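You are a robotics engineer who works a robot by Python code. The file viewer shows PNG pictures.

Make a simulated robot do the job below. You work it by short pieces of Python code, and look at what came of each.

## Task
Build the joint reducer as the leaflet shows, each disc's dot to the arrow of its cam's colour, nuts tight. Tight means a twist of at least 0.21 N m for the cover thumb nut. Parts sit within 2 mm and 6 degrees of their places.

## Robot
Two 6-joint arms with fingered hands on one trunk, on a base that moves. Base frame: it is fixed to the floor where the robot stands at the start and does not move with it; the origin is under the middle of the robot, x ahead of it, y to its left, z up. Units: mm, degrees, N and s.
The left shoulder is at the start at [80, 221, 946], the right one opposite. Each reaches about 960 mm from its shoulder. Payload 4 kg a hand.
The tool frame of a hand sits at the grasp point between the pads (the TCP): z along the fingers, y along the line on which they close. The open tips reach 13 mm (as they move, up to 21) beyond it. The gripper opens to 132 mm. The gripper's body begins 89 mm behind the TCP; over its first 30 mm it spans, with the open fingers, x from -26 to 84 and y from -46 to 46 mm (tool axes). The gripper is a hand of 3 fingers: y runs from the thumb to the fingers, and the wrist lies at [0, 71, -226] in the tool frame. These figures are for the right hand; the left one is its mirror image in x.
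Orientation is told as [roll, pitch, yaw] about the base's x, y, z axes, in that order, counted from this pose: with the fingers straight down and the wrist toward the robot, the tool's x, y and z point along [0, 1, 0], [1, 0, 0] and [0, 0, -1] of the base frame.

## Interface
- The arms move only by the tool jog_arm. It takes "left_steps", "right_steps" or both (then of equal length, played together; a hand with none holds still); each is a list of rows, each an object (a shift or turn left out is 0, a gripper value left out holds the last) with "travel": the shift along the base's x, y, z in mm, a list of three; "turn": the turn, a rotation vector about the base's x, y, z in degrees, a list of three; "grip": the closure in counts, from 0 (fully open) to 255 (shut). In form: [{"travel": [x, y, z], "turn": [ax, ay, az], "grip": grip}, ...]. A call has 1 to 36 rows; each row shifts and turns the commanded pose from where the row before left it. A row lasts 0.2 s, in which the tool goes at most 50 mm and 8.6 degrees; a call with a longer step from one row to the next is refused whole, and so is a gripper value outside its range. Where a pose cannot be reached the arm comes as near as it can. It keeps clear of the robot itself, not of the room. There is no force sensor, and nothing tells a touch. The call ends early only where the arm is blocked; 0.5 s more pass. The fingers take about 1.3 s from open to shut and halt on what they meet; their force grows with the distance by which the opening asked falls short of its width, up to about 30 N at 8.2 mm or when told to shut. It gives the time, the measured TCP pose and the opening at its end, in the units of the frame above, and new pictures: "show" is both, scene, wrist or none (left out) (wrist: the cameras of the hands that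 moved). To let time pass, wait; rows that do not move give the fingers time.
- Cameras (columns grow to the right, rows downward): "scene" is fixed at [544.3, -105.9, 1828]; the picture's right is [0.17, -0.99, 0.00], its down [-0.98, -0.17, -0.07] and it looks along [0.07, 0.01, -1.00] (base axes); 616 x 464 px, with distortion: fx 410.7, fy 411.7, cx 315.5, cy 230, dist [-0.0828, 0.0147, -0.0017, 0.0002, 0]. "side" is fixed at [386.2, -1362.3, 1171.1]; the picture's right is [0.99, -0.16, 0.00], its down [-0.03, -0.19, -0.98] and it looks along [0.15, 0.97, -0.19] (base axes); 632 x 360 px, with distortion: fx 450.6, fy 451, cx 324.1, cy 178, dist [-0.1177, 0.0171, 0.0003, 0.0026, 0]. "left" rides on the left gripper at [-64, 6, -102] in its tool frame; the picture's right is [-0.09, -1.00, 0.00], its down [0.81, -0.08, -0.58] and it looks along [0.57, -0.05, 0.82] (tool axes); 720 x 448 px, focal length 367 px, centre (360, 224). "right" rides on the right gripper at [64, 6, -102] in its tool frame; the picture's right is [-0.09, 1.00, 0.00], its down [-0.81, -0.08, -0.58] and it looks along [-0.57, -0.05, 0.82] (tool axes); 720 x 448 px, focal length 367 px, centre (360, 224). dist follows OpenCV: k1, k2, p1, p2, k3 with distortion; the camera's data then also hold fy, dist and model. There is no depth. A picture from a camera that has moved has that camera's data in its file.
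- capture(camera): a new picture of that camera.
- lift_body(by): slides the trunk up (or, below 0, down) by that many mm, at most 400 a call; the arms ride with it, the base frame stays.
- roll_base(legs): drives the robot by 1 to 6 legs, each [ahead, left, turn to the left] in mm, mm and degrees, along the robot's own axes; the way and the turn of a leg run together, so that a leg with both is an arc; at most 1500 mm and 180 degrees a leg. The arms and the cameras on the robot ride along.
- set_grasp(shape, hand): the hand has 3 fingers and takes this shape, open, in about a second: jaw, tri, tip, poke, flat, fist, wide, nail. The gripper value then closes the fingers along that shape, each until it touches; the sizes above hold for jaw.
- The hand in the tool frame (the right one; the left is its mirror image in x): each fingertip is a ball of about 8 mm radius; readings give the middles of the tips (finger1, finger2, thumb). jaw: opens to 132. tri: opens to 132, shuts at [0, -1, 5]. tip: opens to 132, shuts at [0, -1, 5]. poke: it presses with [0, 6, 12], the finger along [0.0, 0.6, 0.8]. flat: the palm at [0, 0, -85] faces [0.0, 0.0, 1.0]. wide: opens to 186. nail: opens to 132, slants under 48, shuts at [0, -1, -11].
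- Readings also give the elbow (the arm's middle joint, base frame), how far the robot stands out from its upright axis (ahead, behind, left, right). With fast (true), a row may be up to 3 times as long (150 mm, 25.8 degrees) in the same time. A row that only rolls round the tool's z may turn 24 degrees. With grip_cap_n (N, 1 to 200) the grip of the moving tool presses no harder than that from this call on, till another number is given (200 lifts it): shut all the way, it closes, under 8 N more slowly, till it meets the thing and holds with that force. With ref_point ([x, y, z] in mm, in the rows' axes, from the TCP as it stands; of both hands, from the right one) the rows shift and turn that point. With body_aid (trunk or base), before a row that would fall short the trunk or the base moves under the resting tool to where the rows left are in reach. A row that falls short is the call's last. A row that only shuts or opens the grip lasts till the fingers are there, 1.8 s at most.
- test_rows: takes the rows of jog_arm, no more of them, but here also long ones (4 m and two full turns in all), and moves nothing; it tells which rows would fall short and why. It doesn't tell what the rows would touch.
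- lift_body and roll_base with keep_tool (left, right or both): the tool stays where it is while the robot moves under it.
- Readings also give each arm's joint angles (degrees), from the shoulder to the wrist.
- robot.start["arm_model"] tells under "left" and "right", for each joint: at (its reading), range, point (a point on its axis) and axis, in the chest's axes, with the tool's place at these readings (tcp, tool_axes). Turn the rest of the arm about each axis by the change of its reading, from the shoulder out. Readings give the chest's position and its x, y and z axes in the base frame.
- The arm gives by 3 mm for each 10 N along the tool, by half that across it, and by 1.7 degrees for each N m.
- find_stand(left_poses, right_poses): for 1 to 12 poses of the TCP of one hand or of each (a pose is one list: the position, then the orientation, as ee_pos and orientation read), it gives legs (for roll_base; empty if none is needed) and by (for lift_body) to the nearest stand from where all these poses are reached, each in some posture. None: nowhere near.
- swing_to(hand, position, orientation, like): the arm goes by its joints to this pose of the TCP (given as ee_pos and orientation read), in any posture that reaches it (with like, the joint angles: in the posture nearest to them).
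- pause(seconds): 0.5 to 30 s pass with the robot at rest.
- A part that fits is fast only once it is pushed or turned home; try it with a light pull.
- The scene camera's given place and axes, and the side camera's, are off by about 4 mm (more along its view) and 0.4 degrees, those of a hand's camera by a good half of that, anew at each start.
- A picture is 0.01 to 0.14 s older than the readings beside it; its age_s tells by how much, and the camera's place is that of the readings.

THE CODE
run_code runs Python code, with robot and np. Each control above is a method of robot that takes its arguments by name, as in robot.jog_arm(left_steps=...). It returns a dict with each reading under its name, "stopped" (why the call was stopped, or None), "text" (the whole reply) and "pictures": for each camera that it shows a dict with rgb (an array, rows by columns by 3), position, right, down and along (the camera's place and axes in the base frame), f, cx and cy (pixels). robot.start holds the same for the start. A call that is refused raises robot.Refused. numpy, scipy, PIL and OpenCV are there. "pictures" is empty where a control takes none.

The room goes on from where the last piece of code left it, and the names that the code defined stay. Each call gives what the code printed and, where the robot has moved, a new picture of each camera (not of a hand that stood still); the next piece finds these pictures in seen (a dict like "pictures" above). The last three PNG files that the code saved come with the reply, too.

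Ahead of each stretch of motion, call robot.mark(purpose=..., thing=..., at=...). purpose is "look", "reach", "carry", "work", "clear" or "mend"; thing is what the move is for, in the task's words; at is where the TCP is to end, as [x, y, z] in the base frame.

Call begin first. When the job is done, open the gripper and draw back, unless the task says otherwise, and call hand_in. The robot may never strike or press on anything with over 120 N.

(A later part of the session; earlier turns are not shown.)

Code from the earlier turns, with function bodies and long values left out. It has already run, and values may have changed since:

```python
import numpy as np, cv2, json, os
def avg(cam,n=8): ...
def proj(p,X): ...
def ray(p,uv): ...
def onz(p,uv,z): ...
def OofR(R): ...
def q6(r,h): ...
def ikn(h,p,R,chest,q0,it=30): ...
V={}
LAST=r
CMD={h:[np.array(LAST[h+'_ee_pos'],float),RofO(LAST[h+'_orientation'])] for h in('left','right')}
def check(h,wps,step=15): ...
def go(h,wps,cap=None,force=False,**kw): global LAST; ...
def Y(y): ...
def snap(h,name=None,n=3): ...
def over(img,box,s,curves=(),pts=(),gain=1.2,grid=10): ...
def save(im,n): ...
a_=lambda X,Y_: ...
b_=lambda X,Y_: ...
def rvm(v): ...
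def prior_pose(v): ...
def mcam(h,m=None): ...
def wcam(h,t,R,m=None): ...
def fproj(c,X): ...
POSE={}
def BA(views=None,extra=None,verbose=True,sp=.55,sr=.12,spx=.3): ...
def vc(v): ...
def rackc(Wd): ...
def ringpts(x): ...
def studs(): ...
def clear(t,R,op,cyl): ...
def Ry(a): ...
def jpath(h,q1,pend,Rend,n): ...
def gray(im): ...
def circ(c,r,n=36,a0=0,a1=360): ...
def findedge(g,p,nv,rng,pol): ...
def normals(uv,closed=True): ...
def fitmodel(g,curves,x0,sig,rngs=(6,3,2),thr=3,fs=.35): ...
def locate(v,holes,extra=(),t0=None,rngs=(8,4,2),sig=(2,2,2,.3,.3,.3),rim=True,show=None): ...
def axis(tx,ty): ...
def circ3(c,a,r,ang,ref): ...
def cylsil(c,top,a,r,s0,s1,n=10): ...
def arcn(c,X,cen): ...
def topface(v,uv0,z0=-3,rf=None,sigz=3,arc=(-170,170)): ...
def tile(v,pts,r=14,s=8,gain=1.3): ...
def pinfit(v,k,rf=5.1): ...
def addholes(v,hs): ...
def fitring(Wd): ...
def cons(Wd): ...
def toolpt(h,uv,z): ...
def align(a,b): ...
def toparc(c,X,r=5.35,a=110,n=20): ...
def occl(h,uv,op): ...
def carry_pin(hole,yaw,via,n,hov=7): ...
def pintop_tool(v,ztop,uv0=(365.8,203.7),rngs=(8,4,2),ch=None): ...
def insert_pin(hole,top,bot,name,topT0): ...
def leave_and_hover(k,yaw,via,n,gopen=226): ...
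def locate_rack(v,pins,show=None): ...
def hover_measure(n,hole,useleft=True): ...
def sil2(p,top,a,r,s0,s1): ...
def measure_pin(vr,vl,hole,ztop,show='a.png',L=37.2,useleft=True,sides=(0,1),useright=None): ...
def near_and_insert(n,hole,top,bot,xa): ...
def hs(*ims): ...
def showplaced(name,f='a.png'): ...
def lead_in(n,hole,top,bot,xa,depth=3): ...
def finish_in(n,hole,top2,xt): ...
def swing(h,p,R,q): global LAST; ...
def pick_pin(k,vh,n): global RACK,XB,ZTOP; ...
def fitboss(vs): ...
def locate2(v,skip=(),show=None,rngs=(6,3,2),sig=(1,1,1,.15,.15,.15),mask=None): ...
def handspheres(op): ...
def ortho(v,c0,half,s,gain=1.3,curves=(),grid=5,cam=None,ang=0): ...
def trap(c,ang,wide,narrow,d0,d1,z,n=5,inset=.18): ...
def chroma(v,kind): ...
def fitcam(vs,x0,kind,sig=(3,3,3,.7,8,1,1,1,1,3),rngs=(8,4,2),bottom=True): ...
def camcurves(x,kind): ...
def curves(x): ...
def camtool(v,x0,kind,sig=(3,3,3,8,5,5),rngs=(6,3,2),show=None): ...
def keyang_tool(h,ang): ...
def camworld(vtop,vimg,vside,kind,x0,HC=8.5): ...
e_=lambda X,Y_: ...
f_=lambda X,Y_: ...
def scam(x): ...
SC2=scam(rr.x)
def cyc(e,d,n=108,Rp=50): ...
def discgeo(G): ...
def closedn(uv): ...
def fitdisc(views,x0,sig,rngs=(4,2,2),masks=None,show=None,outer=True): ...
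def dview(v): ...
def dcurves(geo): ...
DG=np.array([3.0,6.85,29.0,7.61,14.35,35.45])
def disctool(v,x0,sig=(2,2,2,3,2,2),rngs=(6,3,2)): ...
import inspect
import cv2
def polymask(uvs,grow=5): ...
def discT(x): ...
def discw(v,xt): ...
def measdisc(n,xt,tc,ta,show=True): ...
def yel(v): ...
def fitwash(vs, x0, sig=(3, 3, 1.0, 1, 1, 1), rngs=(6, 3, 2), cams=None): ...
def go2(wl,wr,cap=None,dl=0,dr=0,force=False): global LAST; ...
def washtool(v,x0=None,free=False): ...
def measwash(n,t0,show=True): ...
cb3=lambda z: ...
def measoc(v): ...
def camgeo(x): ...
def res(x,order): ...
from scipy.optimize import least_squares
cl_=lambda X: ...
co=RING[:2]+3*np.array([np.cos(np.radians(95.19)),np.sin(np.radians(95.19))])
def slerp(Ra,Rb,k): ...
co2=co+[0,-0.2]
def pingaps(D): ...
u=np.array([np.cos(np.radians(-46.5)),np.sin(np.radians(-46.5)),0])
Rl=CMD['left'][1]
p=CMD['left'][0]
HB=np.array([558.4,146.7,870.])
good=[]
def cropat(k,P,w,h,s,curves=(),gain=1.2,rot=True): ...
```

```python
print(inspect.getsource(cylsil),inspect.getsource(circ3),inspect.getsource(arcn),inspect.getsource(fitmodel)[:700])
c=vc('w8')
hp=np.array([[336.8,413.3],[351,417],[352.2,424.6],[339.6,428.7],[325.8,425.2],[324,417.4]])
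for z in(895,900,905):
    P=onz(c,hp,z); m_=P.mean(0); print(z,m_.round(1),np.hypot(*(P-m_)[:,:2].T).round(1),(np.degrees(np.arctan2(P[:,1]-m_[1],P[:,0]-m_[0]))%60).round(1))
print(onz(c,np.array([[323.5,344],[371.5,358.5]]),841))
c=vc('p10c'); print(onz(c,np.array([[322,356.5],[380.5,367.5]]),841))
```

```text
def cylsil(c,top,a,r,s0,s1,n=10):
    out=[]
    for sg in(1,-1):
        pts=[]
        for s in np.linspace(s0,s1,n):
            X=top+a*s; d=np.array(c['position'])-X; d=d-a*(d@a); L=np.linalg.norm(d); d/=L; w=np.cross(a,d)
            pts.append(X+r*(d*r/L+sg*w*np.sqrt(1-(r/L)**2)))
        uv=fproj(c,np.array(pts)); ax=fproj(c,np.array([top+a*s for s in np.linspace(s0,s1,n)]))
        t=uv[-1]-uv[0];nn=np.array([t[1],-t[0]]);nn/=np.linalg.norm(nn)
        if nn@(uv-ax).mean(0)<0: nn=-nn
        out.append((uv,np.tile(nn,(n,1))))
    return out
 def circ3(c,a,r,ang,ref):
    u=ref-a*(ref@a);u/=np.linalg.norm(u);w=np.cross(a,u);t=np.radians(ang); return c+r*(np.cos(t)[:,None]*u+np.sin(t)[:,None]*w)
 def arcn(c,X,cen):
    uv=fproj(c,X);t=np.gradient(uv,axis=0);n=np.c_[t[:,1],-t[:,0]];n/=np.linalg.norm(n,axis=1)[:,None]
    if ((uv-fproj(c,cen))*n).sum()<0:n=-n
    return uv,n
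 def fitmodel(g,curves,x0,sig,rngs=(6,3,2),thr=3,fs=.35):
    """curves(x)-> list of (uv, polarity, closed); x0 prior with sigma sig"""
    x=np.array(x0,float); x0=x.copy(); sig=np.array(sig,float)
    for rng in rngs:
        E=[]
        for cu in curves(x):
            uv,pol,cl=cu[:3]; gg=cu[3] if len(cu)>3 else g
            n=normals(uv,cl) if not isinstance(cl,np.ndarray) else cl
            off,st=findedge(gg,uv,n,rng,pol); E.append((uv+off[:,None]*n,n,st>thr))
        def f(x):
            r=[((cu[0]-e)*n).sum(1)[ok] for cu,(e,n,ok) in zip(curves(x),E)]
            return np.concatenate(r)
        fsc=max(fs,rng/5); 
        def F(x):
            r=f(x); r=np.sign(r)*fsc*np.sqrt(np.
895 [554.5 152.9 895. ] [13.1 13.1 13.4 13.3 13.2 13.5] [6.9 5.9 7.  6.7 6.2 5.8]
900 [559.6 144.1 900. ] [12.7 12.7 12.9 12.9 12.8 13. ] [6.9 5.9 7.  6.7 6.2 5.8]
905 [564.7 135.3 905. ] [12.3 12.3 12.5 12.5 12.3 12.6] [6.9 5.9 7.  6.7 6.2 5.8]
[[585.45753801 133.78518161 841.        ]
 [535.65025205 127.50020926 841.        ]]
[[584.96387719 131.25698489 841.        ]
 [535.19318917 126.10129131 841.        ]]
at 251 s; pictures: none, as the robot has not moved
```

```python
sc=avg('scene',2); sc=sc['rgb'] if isinstance(sc,dict) else sc
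# step 8 centre: scene px (440,102) ; left monitor px about (392,348)
r1=ray(vc('w5m'),np.array([[392.,349]]))[0]; o1=vc('w5m')['position']
best=min(((np.linalg.norm(proj(SC2,(o1+s*r1)[None])[0]-[440,102]),s) for s in np.arange(200,900,2.))); P8=o1+best[1]*r1; print(best,P8)
c8=[]
for k in V:
    try: c=wcam(V[k]['hand'],*(POSE[k] if k in POSE else prior_pose(V[k])))
    except Exception: continue
    d=P8-c['position']
    if d@c['along']<0: continue
    uv=fproj(c,P8[None])[0]
    if 10<uv[0]<710 and 10<uv[1]<438 and not occl(V[k]['hand'],uv[None],V[k]['rd'][V[k]['hand']+'_opening'])[0]: c8.append((round(np.linalg.norm(d)),k,uv.round().tolist()))
print(sorted(c8)[:25])
import glob,os; print([ (f,os.path.getsize(f)) for f in glob.glob('*.png')][:40])
```

```text
(np.float64(0.60054241717816), np.float64(628.0)) [ 925.67159809 -328.84395656  955.89941524]
[(483, 'r2', [250.0, 378.0]), (600, 'r1', [197.0, 423.0]), (628, 'l10', [394.0, 351.0]), (628, 'l3', [393.0, 351.0]), (628, 'l4', [394.0, 351.0]), (628, 'l5', [394.0, 351.0]), (628, 'l6', [394.0, 351.0]), (628, 'l7', [394.0, 351.0]), (628, 'l8', [394.0, 352.0]), (628, 'l9', [393.0, 352.0]), (628, 'lm0', [394.0, 351.0]), (628, 'o3m', [391.0, 350.0]), (628, 'o4m', [391.0, 350.0]), (628, 'o5m', [392.0, 350.0]), (628, 'o6m', [392.0, 351.0]), (628, 'p10l', [394.0, 351.0]), (628, 'p10m', [394.0, 351.0]), (628, 'p4l', [394.0, 351.0]), (628, 'p5l', [394.0, 351.0]), (628, 'p6l', [394.0, 351.0]), (628, 'p7l', [394.0, 351.0]), (628, 'p7m', [394.0, 351.0]), (628, 'p7n', [393.0, 352.0]), (628, 'p8k', [394.0, 351.0]), (628, 'p8l', [394.0, 351.0])]
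[('a.png', 442571), ('c.png', 488454), ('b.png', 574609)]
at 251 s; pictures: none, as the robot has not moved
```

```python
# leaflet plane from two views: corner points picked in scene and left monitor
def rect(img,projf,O,ex,ey,w,h,s):
    gx,gy=np.meshgrid(np.arange(-w/2,w/2,1/s),np.arange(-h/2,h/2,1/s)); P=O+gx[...,None]*ex+gy[...,None]*ey
    uv=projf(P.reshape(-1,3)).reshape(*gx.shape,2).astype(np.float32); return cv2.remap(img.astype(np.float32),uv[...,0],uv[...,1],cv2.INTER_CUBIC)
bl=np.array([820.,0,841]); 
# bottom edge from the scene picture
def scene_on(uv,z):
    return least_squares(lambda p:proj(SC2,np.array([[p[0],p[1],z]]))[0]-uv,[800,-100]).x
A=np.r_[scene_on([274,141],842),842]; B=np.r_[scene_on([445,150],842),842]; ex=(B-A)/np.linalg.norm(B-A); ey=-(P8-A-ex*((P8-A)@ex)); ey/=np.linalg.norm(ey); print(A,B,ey)
ims=[]
for k in('r2','r1'):
    c=wcam('right',*(POSE[k] if k in POSE else prior_pose(V[k]))); ims.append(rect(V[k]['rgb'],lambda P:fproj(c,P),P8,ex,ey,130,110,4))
ks=[k for d,k,u in c8 if k[0] in 'lp' and d<640][:16]; c=vc('lm0') if 'lm0' in POSE else wcam('left',*prior_pose(V['lm0']))
ims.append(rect(np.mean([V[k]['rgb'] for k in ks],0),lambda P:fproj(c,P),P8,ex,ey,130,110,4))
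im4=rect(np.mean([np.asarray(avg('scene',4)['rgb'] if isinstance(avg('scene',1),dict) else avg('scene',4))],0),lambda P:proj(SC2,P),P8,ex,ey,130,110,4)
def nrm(a): lo,hi=np.percentile(a,(1,99)); return np.clip((a-lo)/(hi-lo)*255,0,255).astype(np.uint8)
save(np.vstack([hs(nrm(ims[0]),nrm(ims[1])),hs(nrm(ims[2]),nrm(im4))]),'a.png')
```

```text
[806.79439754  35.43484405 842.        ] [ 856.66613205 -384.7464119   842.        ] [-0.54669717 -0.06488803 -0.8348124 ]
at 251 s; pictures: a.png
```

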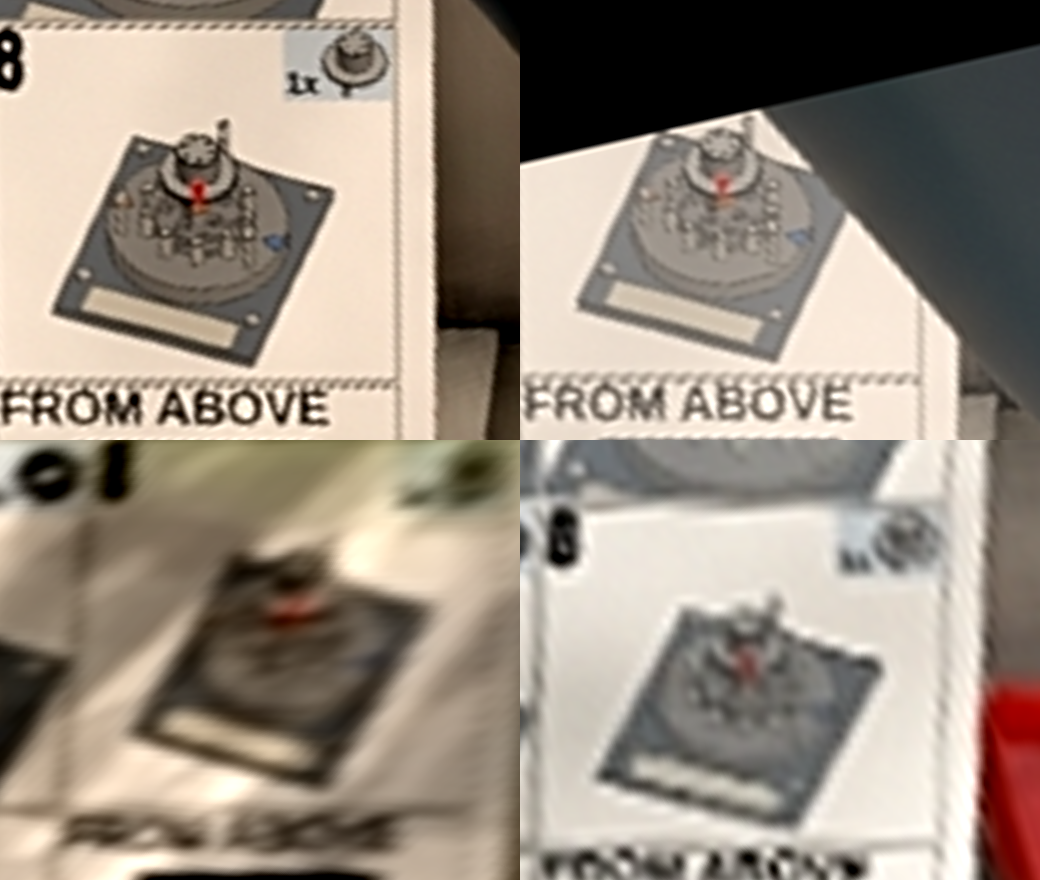

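```python
Z=np.array([0,0,1.])
def blobs(v,uv0,r=4):
    g=gray(V[v]['rgb']); out=[]
    for u_,v_ in uv0:
        for it in range(3):
            x0,y0=int(round(u_)),int(round(v_)); yy,xx=np.mgrid[y0-r:y0+r+1,x0-r:x0+r+1]; a=g[y0-r:y0+r+1,x0-r:x0+r+1]
            w=np.clip(np.percentile(a,80)-a,0,None); w=np.where(w>0.3*w.max(),w,0); u_,v_=(w*xx).sum()/w.sum(),(w*yy).sum()/w.sum()
        out.append((u_,v_))
    return np.array(out)
def hubcurves(c,x,g,pins=(0,1,2),full=False):
    # x: cx,cy,z0(pin ends),phi, Lp,Tf,Htot,Rf,Rb,rp
    cx,cy,z0,ph,Lp,Tf,Ht,Rf,Rb,rp=x[:10]; C=lambda z:np.array([cx,cy,z0+z]); d=C(Ht)-c['position']; out=[]
    uv,n=arcn(c,circ3(C(Ht),Z,Rb-.6,np.linspace(-80,80,16),d),C(Ht)); out.append((uv,0,n,g))
    for uv,n in cylsil(c,C(Ht),-Z,Rb,4,Ht-Lp-Tf-5,8): out.append((uv,0,n,g))
    uv,n=arcn(c,circ3(C(Lp+Tf),Z,Rb,np.linspace(-70,70,12),-d),C(Lp+Tf)); out.append((uv,1,n,g))
    for s in(1,-1):
        uv,n=arcn(c,circ3(C(Lp+Tf),Z,Rf-.4,s*np.linspace(48,88,8),d),C(Lp+Tf)); out.append((uv,0,n,g))
    uv,n=arcn(c,circ3(C(Lp+.4),Z,Rf,np.linspace(-70,70,20),-d),C(Lp)); out.append((uv,0,n,g))
    for i in pins:
        a=np.radians(ph+120*i); P=C(0)+29*np.array([np.cos(a),np.sin(a),0])
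        for uv,n in cylsil(c,P,Z,rp,3,10,5): out.append((uv,1,n,g))
    return out
vs=['w8','p10c','d4m']; GG={v:gray(V[v]['rgb']) for v in vs}
x0=np.array([558.7,144.0,841,96.5,23,6,59,37.5,20.5,4.0])
xh,info=fitmodel(None,lambda x:sum([hubcurves(vc(v),x,GG[v],pins=(1,2)) for v in vs],[]),x0,[3,3,.01,3,4,2,4,2,2,1],(5,3,2)); print(xh.round(2),info['n'],info['inl'],info['rms'])
ims=[]
for v,w,s in(('w8',110,5),('p10c',120,5),('d4m',80,7)):
    c=vc(v); uv=fproj(c,HB[None])[0]; u0=int(uv[0]-w/2); v0=int(min(uv[1]-w/2,448-w))
    ims.append(over(V[v]['rgb'],(u0,v0,u0+w,v0+w),s,[q[0] for q in hubcurves(c,xh,None,pins=(1,2))],gain=1.2,grid=0))
save(hs(*ims),'a.png')
P=onz(vc('w8'),blobs('w8',hp,3),841+xh[6]); m_=P.mean(0); print(m_,np.hypot(*(P-m_)[:,:2].T).round(2),(np.degrees(np.arctan2(P[:,1]-m_[1],P[:,0]-m_[0]))%60).round(1))
```

```text
[557.92 146.4  841.    98.64  25.85   2.08  57.76  36.48  19.81   3.75] 259 197 0.28683994285218267
[558.09043357 146.44173147 898.76155937] [13.04 13.02 13.   13.01 13.06 13.12] [6.2 6.5 6.4 6.8 6.7 6.5]
at 251 s; pictures: a.png
```

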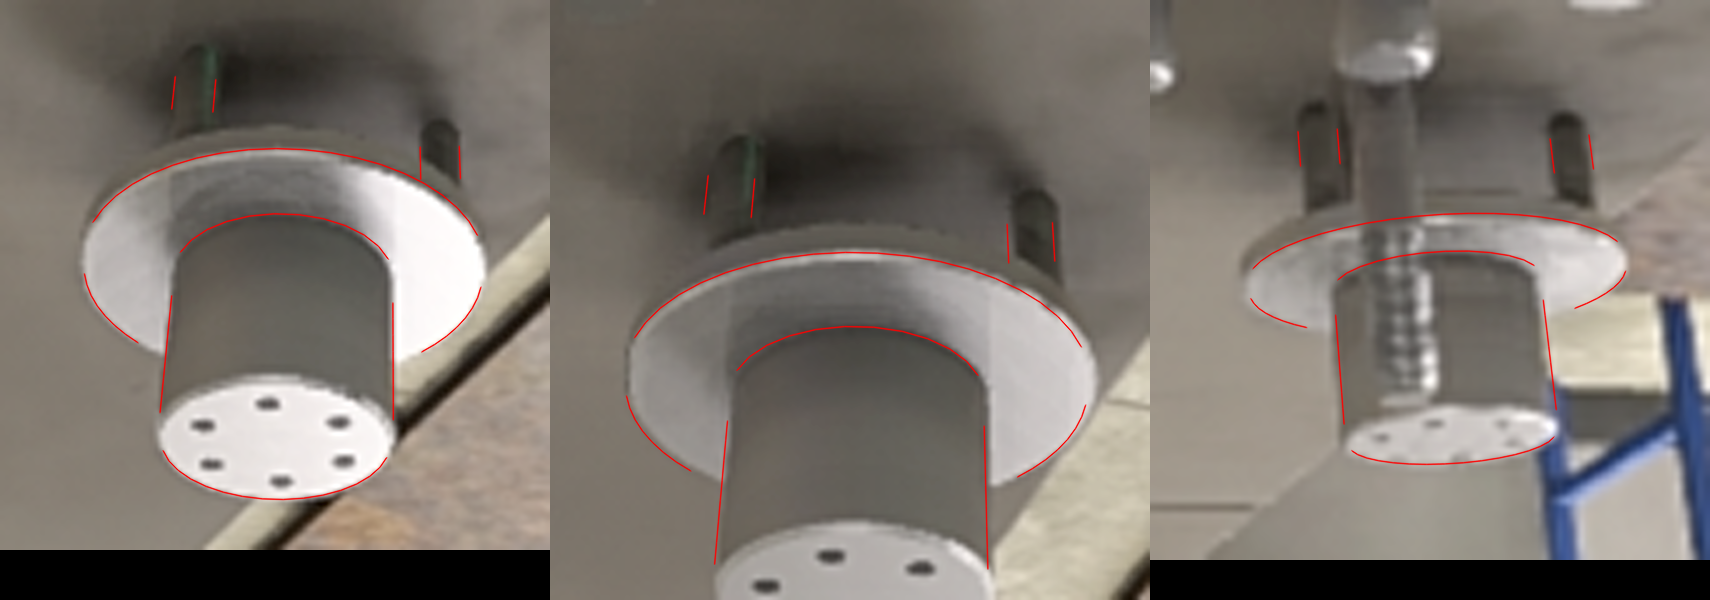

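```python
locate2('e8h',sig=(1.5,1.5,1.5,.2,.2,.2),mask=polymask([np.array([[0,448],[60,230],[250,140],[375,135],[440,205],[590,250],[620,448]])],2))
Rh=Y(262); hc=np.array([558.0,146.3])
tg=np.r_[hc-1.0*Rh[:2,1],925.]-np.array([-1.3,0,1.5]); p=CMD['left'][0]
wps=[(p+u*3+[0,0,12],Rl,None,12),(p+[-6,8,48],Y(218),140,25),(np.r_[tg[:2]+[25,-45],966],Y(255),140),(np.r_[tg[:2],945],Rh,140,35),(tg,Rh,140,20)]
print(check('left',wps))
ch=LAST['chest position']
for P,y in(([558,146,889],262),([558,146,992],262),([620,40,992],245),([682,-72,992],230.7),([682,-72,925],230.7)):
    q,e,mg=ikn('left',np.array(P,float),Y(y),ch,q6(LAST,'left'),80); print(P,y,round(e,1),round(mg,1))
robot.mark(purpose='reach',thing='output hub',at=[float(a) for a in tg])
r=go('left',wps,cap=30)
snap('left','h0'); snap('right','h0m'); POSE['h0']=prior_pose(V['h0']); locate2('h0m')
D1,geo=fitdisc([dview('e8h'),dview('h0m')],np.r_[co2,898.8,95.2,0,0,DG],[1,1,2,1,2,2]+[.001]*6,(4,2,2),outer=False); print(D1[:2]-co)
save(over(V['h0m']['rgb'],(250,150,510,330),4,[fproj(vc('h0m'),c) for c in dcurves(geo)],gain=1.5,grid=20),'b.png'); save(V['h0']['rgb'],'a.png')
```

```text
e8h dpose [ 0.17 -1.16  0.51  0.32 -0.32  0.18] {'n': 83, 'inl': 52} 0.24 vs cmd [-1.97  0.13  1.68]
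(np.float64(4.8), np.float64(0.0), array([ -23.,   -3.,  102.,  -40., -107.,  -84.]))
[558, 146, 889] 262 0.0 12.6
[558, 146, 992] 262 0.0 -0.4
[620, 40, 992] 245 0.0 6.1
[682, -72, 992] 230.7 0.0 16.5
[682, -72, 925] 230.7 0.0 25.1
left t 254.5 stopped None pos [556.8, 149.9, 925.9] ori [-0.1, 0.1, -97.8] d [-2.6  2.6  2.4] [0.11 0.09 0.2 ] open 59.5 tips [[-12.0, 36.6, 5.0], [11.4, 38.0, 5.2], [0.1, -39.1, 4.0]]
h0m dpose [-0.64  0.21 -0.98  0.04  0.06  0.02] {'n': 257, 'inl': 191} 0.26 vs cmd [ 0.38 -0.43 -0.92]
disc [ 6.8215e+02 -6.9750e+01  8.9866e+02  9.5030e+01 -1.0000e-01 -3.0000e-02
  3.0000e+00  6.8500e+00  2.9000e+01  7.6100e+00  1.4350e+01  3.5450e+01] 264 189 0.31
[ 0.17663285 -0.85712125]
at 254 s; pictures: scene, left, side, b.png, a.png
```

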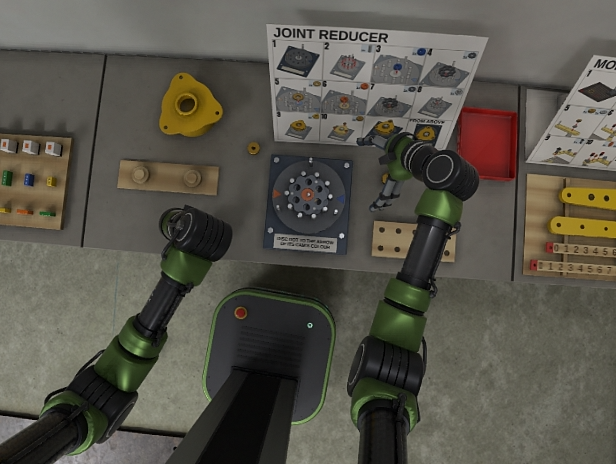

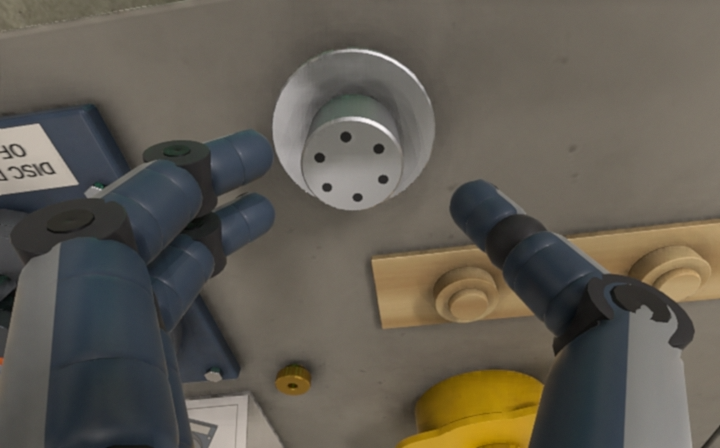

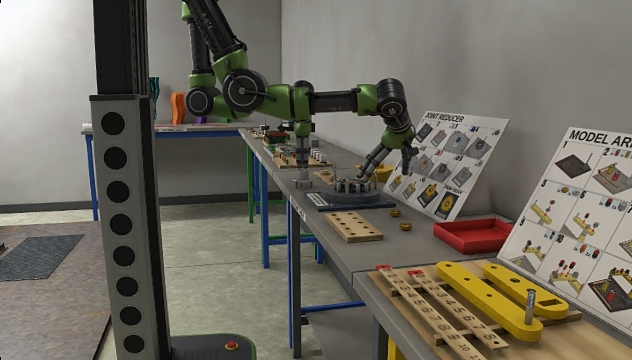

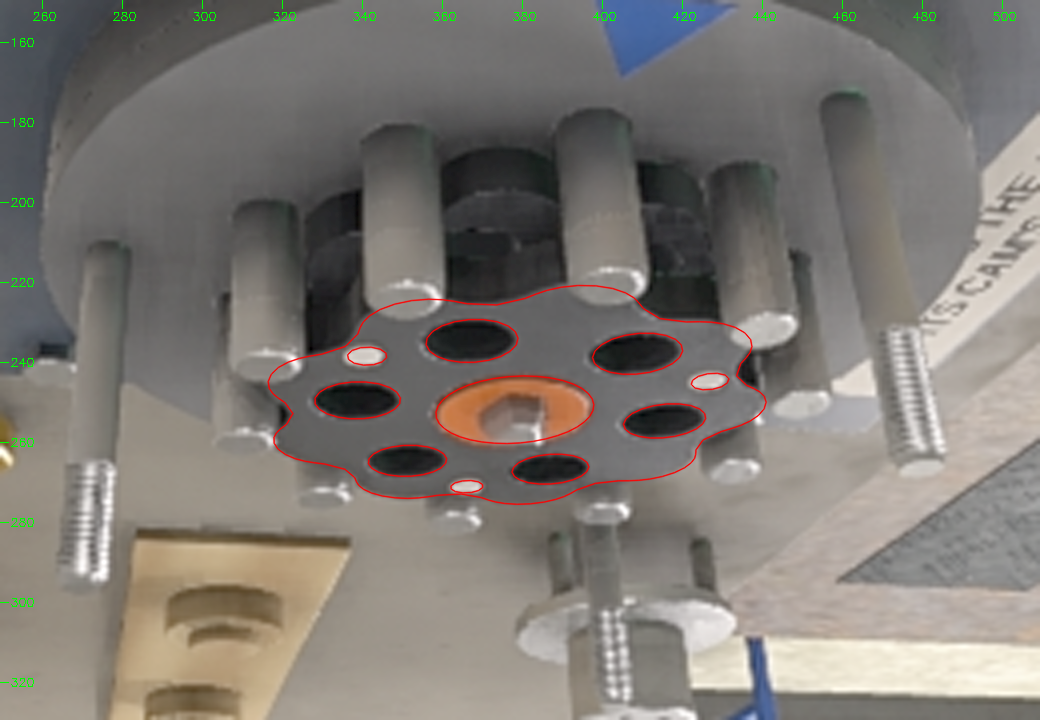

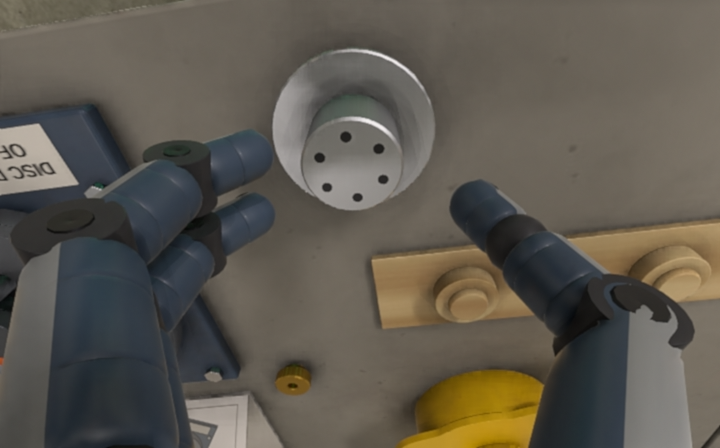

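```python
def hubF(x): return rvm([x[4],x[5],0])@rvm([0,0,x[3]])
def hubtopcurves(c,x,g,op=None,flange=True):
    # x: top centre(3), hole angle, tilts(2), rh,rhole,Rb,Rf,Hb
    F=hubF(x); n=F[:,2]; T=x[:3]; rh,rho,Rb,Rf,Hb=x[6:11]; d=T-c['position']; out=[]
    for a in np.radians(60*np.arange(6)):
        P=T+F@[rh*np.cos(a),rh*np.sin(a),0]; X=circ3(P,n,rho,np.arange(0,360,36),d); uv=fproj(c,X); out.append((uv,1,closedn(uv),g))
    uv,k=arcn(c,circ3(T-n*.7,n,Rb,np.linspace(-38,38,14),d),T); out.append((uv,-1,k,g))
    if flange:
        B=T-n*(Hb+.7); uv,k=arcn(c,circ3(B,n,Rf,np.linspace(-55,55,30),-d),B); out.append((uv,-1,k,g))
    return out
c=vc('h0'); g=gray(V['h0']['rgb'])
P=onz(c,blobs('h0',np.array([[346,137],[379,149],[383,179],[358,197],[327,187],[319,157]]),7),898.8); m_=P.mean(0); print(m_,np.hypot(*(P-m_)[:,:2].T).round(2),(np.degrees(np.arctan2(P[:,1]-m_[1],P[:,0]-m_[0]))%60).round(1))
x0=np.r_[m_,6.5,0,0,13,2.0,20,36.5,30]
xh0,info=fitmodel(None,lambda x:hubtopcurves(c,x,g),x0,[2,2,3,2,.01,.01,.01,.3,1,2,3],(5,3,2)); print(xh0.round(2),info['n'],info['inl'],info['rms'])
t,R=POSE['h0']; print(t,R.T@(xh0[:3]-t))
save(over(V['h0']['rgb'],(260,35,450,225),5,[q[0] for q in hubtopcurves(c,xh0,g)],gain=1.2,grid=20),'a.png')
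```

```text
[556.56118356 145.73954478 898.8       ] [12.91 12.9  12.95 12.94 12.89 12.95] [6.7 6.6 6.7 6.7 6.6 6.6]
[556.99 145.72 897.98   6.63   0.     0.    13.     1.97  19.48  37.12
  30.54] 104 100 0.14632218443744946
[557.45307021 149.88734852 925.44290325] [ 0.136606    4.26114243 27.45631763]
at 254 s; pictures: a.png
```

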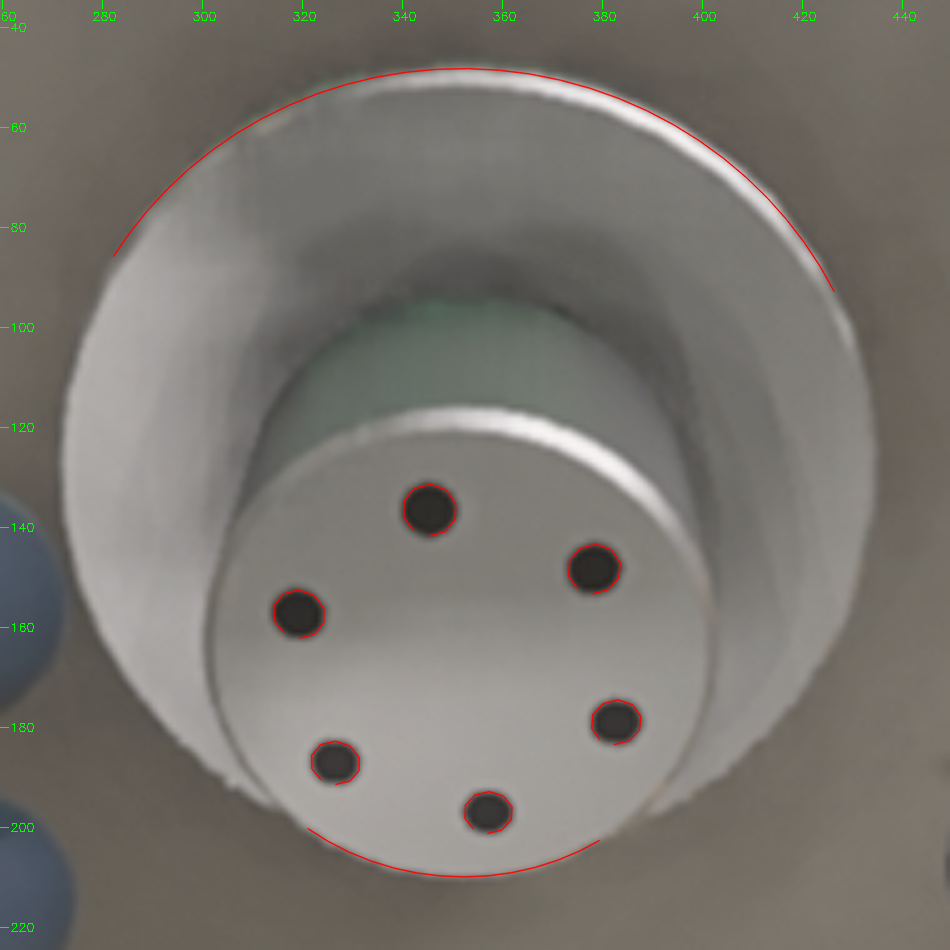

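```python
p=CMD['left'][0]+2.6*Rh[:,1]+[0,0,-37]
robot.mark(purpose='reach',thing='output hub',at=[float(a) for a in p])
r=go('left',[(p,Rh,155,13)])
HG=xh0[6:11].copy()
def hubtool(v,x0,sig=(3,3,3,4,2,2),rngs=(8,4,2),R=None,geo=None,gs=None):
    """fit in a level frame centred on the TCP with the commanded orientation"""
    R=V[v]['cmd'][1] if R is None else R; c=wcam('left',np.zeros(3),R); g=gray(V[v]['rgb'])
    x,info=fitmodel(None,lambda x:hubtopcurves(c,x,g),np.r_[x0[:6],HG if geo is None else geo],list(sig)+(gs or [.001]*5),rngs)
    print(v,x.round(2),info['n'],info['inl'],round(info['rms'],2),'tool',(R.T@x[:3]).round(2))
    return x,over(V[v]['rgb'],(230,40,490,300),4,[q[0] for q in hubtopcurves(c,x,g)],gain=1.2,grid=20)
snap('left','h1')
xh1,im=hubtool('h1',np.r_[Rh@[0,1,-9.5],6.5,0,0],sig=(3,3,3,3,.01,.01)); save(im,'a.png')
```

```text
left t 255.8 stopped None pos [555.3, 146.3, 888.7] ori [-0.1, 0.2, -97.9] d [-3.8  1.6  2.2] [0.21 0.07 0.1 ] open 50.9 tips [[-11.9, 33.8, 6.3], [12.4, 33.3, 5.8], [-0.4, -35.2, 2.9]]
h1 [ 2.38 -1.26 10.27  6.57  0.   -0.   13.    1.97 19.48 37.12 30.54] 102 101 0.21 tool [  2.54   0.91 -10.27]
at 256 s; pictures: scene, left, side, a.png
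```

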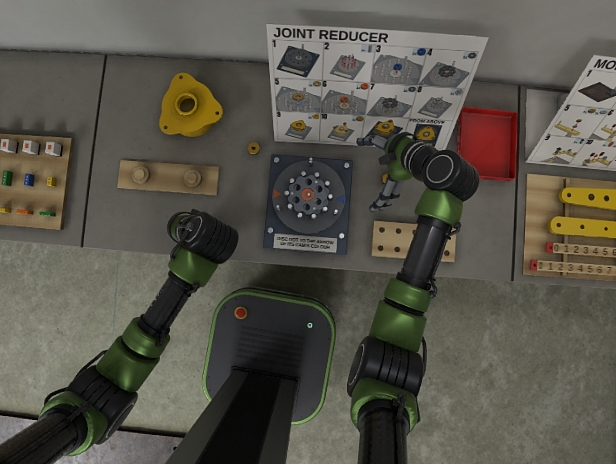

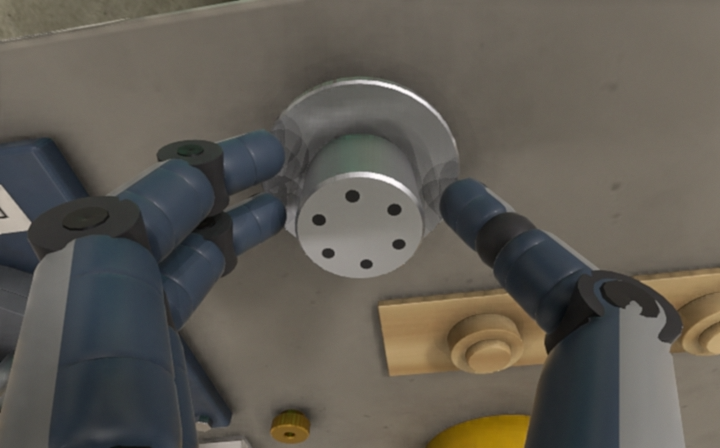

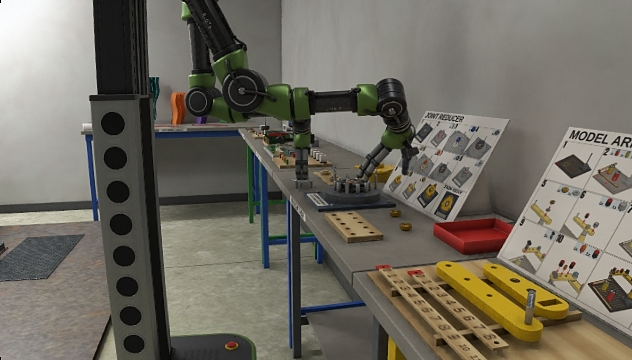

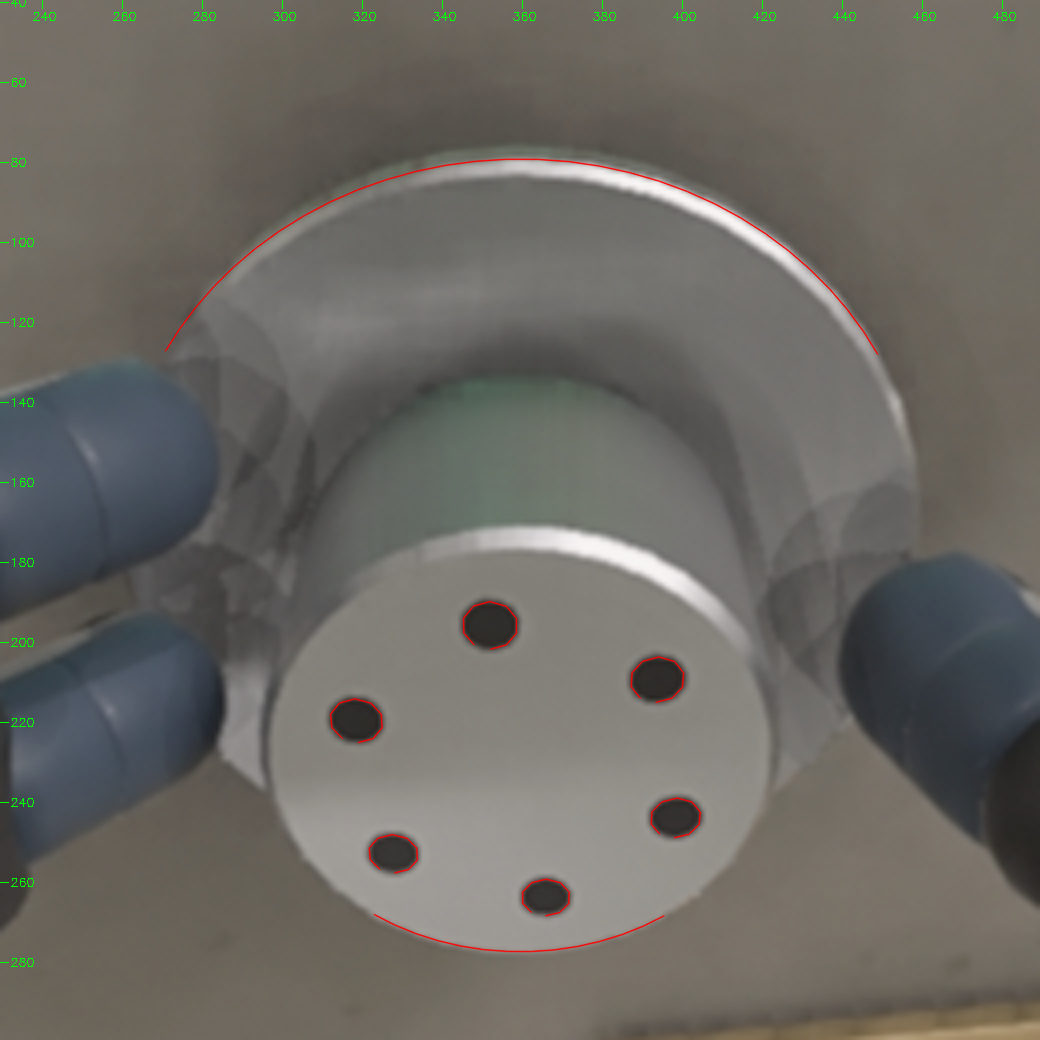

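```python
p=CMD['left'][0]+2.0*Rh[:,0]
r=go('left',[(p,Rh,165),(p,Rh,165),(p,Rh,255)],cap=12)
snap('left','h2'); xh2,im=hubtool('h2',np.r_[Rh@[0,1,-10],6.5,0,0])
robot.mark(purpose='carry',thing='output hub',at=[float(a) for a in p+[0,0,15]])
r=go('left',[(p+[0,0,15],Rh,255,6)],cap=12)
snap('left','h3'); snap('right','h3m'); xh3,im=hubtool('h3',xh2); save(im,'a.png'); save(over(V['h3m']['rgb'],(360,270,460,370),8,gain=1.3,grid=20),'b.png')
```

```text
left t 257.4 stopped None pos [559.0, 147.3, 888.2] ori [-0.1, 0.1, -97.8] d [-2.1  2.9  1.7] [0.11 0.09 0.2 ] open 33.6 tips [[-11.7, 24.2, 4.8], [12.2, 25.2, 4.6], [-0.4, -24.3, 3.4]]
h2 [-0.38 -2.06 10.84  6.34  0.93 -0.11 13.    1.97 19.48 37.12 30.54] 104 102 0.21 tool [ -0.09   2.09 -10.84]
left t 258.9 stopped None pos [558.2, 146.5, 902.9] ori [-0.1, 0.2, -97.9] d [-2.9  2.1  1.4] [0.21 0.07 0.1 ] open 33.8 tips [[-11.7, 24.2, 4.8], [11.9, 24.0, 4.9], [0.3, -24.7, 3.4]]
h3 [-0.34 -1.77 10.62  6.17  0.99 -0.27 13.    1.97 19.48 37.12 30.54] 104 102 0.17 tool [ -0.09   1.8  -10.62]
at 259 s; pictures: scene, left, side, a.png, b.png
```

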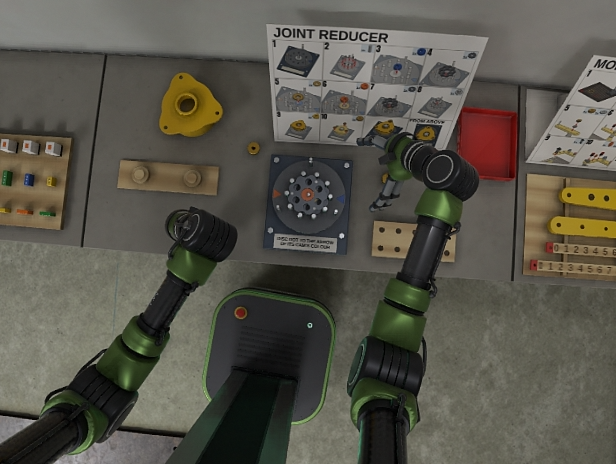

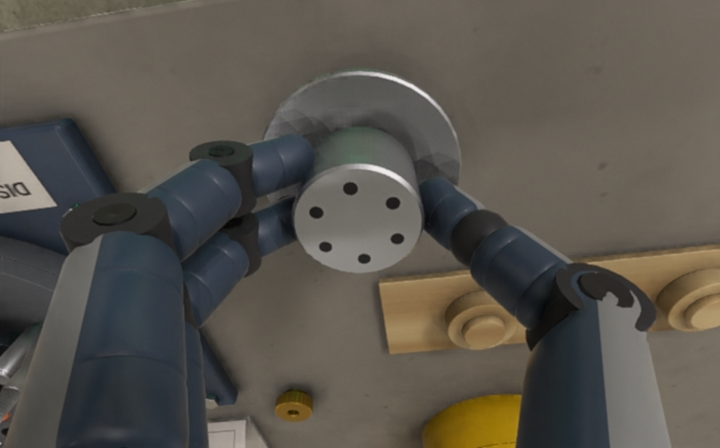

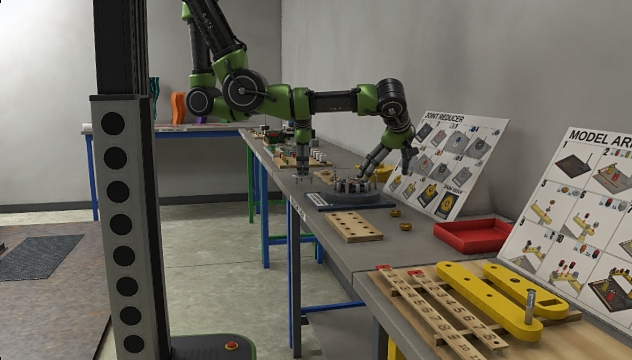

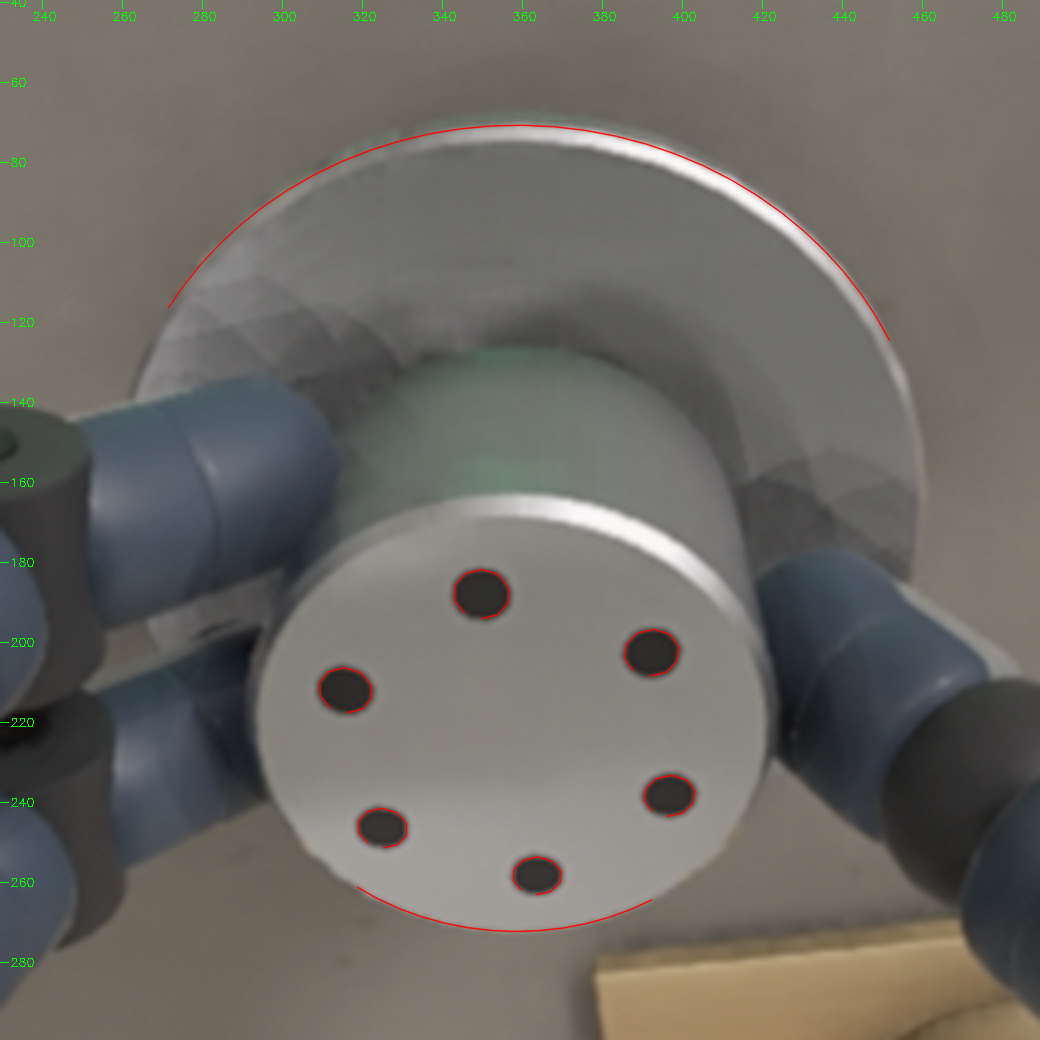

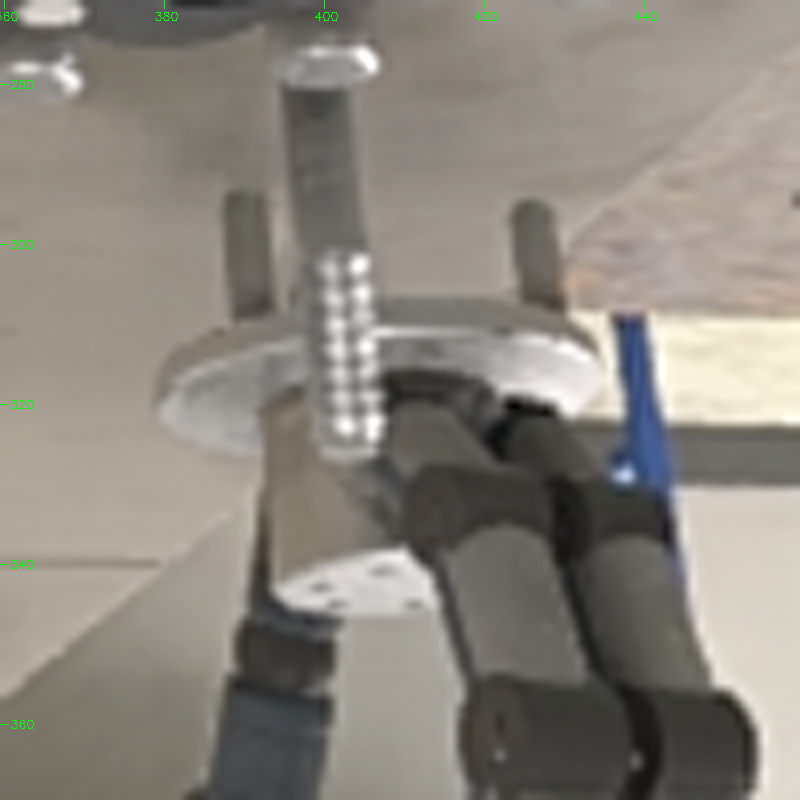

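```python
Ft=Rh.T@hubF(xh3); Tt=Rh.T@xh3[:3]; Fw=rvm([0,0,-24.85]); Rp=Fw@Ft.T; print(OofR(Rp))
HC=np.array([682.2,-72.05]); tg=np.r_[HC,904+58]-Rp@Tt-np.array([-1.0,-0.3,2.3]); print(tg)
p0=CMD['left'][0]
wps=[(p0+[8,-14,50],Y(256),None,25),(np.array([598,80,996.]),Y(245),None,36),(np.r_[tg[:2]+[-12,20],997],slerp(Y(245),Rp,.9),None,40),(np.r_[tg[:2],985],Rp,None,22),(tg+[0,0,8],Rp,None,15),(tg,Rp,None,4)]
print(check('left',wps))
robot.mark(purpose='carry',thing='output hub',at=[float(a) for a in tg])
r=go('left',wps,cap=12)
snap('left','h4'); snap('right','h4m'); xh4,im=hubtool('h4',np.r_[Rp@Tt,-24.85,0,0]); save(im,'a.png'); save(over(V['h4m']['rgb'],(280,190,480,350),5,gain=1.3,grid=20),'b.png')
```

```text
[-1.24427523e-01 -1.02200516e+00 -1.29016131e+02]
[684.26531179 -70.5456204  949.04705128]
(np.float64(6.2), np.float64(0.0), array([-39.,  26.,  67., -39., -93., -93.]))
left t 262.6 stopped None pos [682.7, -69.7, 949.3] ori [-0.5, -1.1, -129.1] d [-1.6  0.8  0.3] [ 0.18  0.34 -0.09] open 33.8 tips [[-11.7, 24.2, 4.8], [11.9, 24.0, 4.9], [0.3, -24.7, 3.4]]
h4 [ -1.08  -1.19  10.73 -25.    -0.04   0.12  13.     1.97  19.48  37.12
  30.54] 104 102 0.19 tool [ -0.12   1.8  -10.7 ]
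at 263 s; pictures: scene, left, side, a.png, b.png
```

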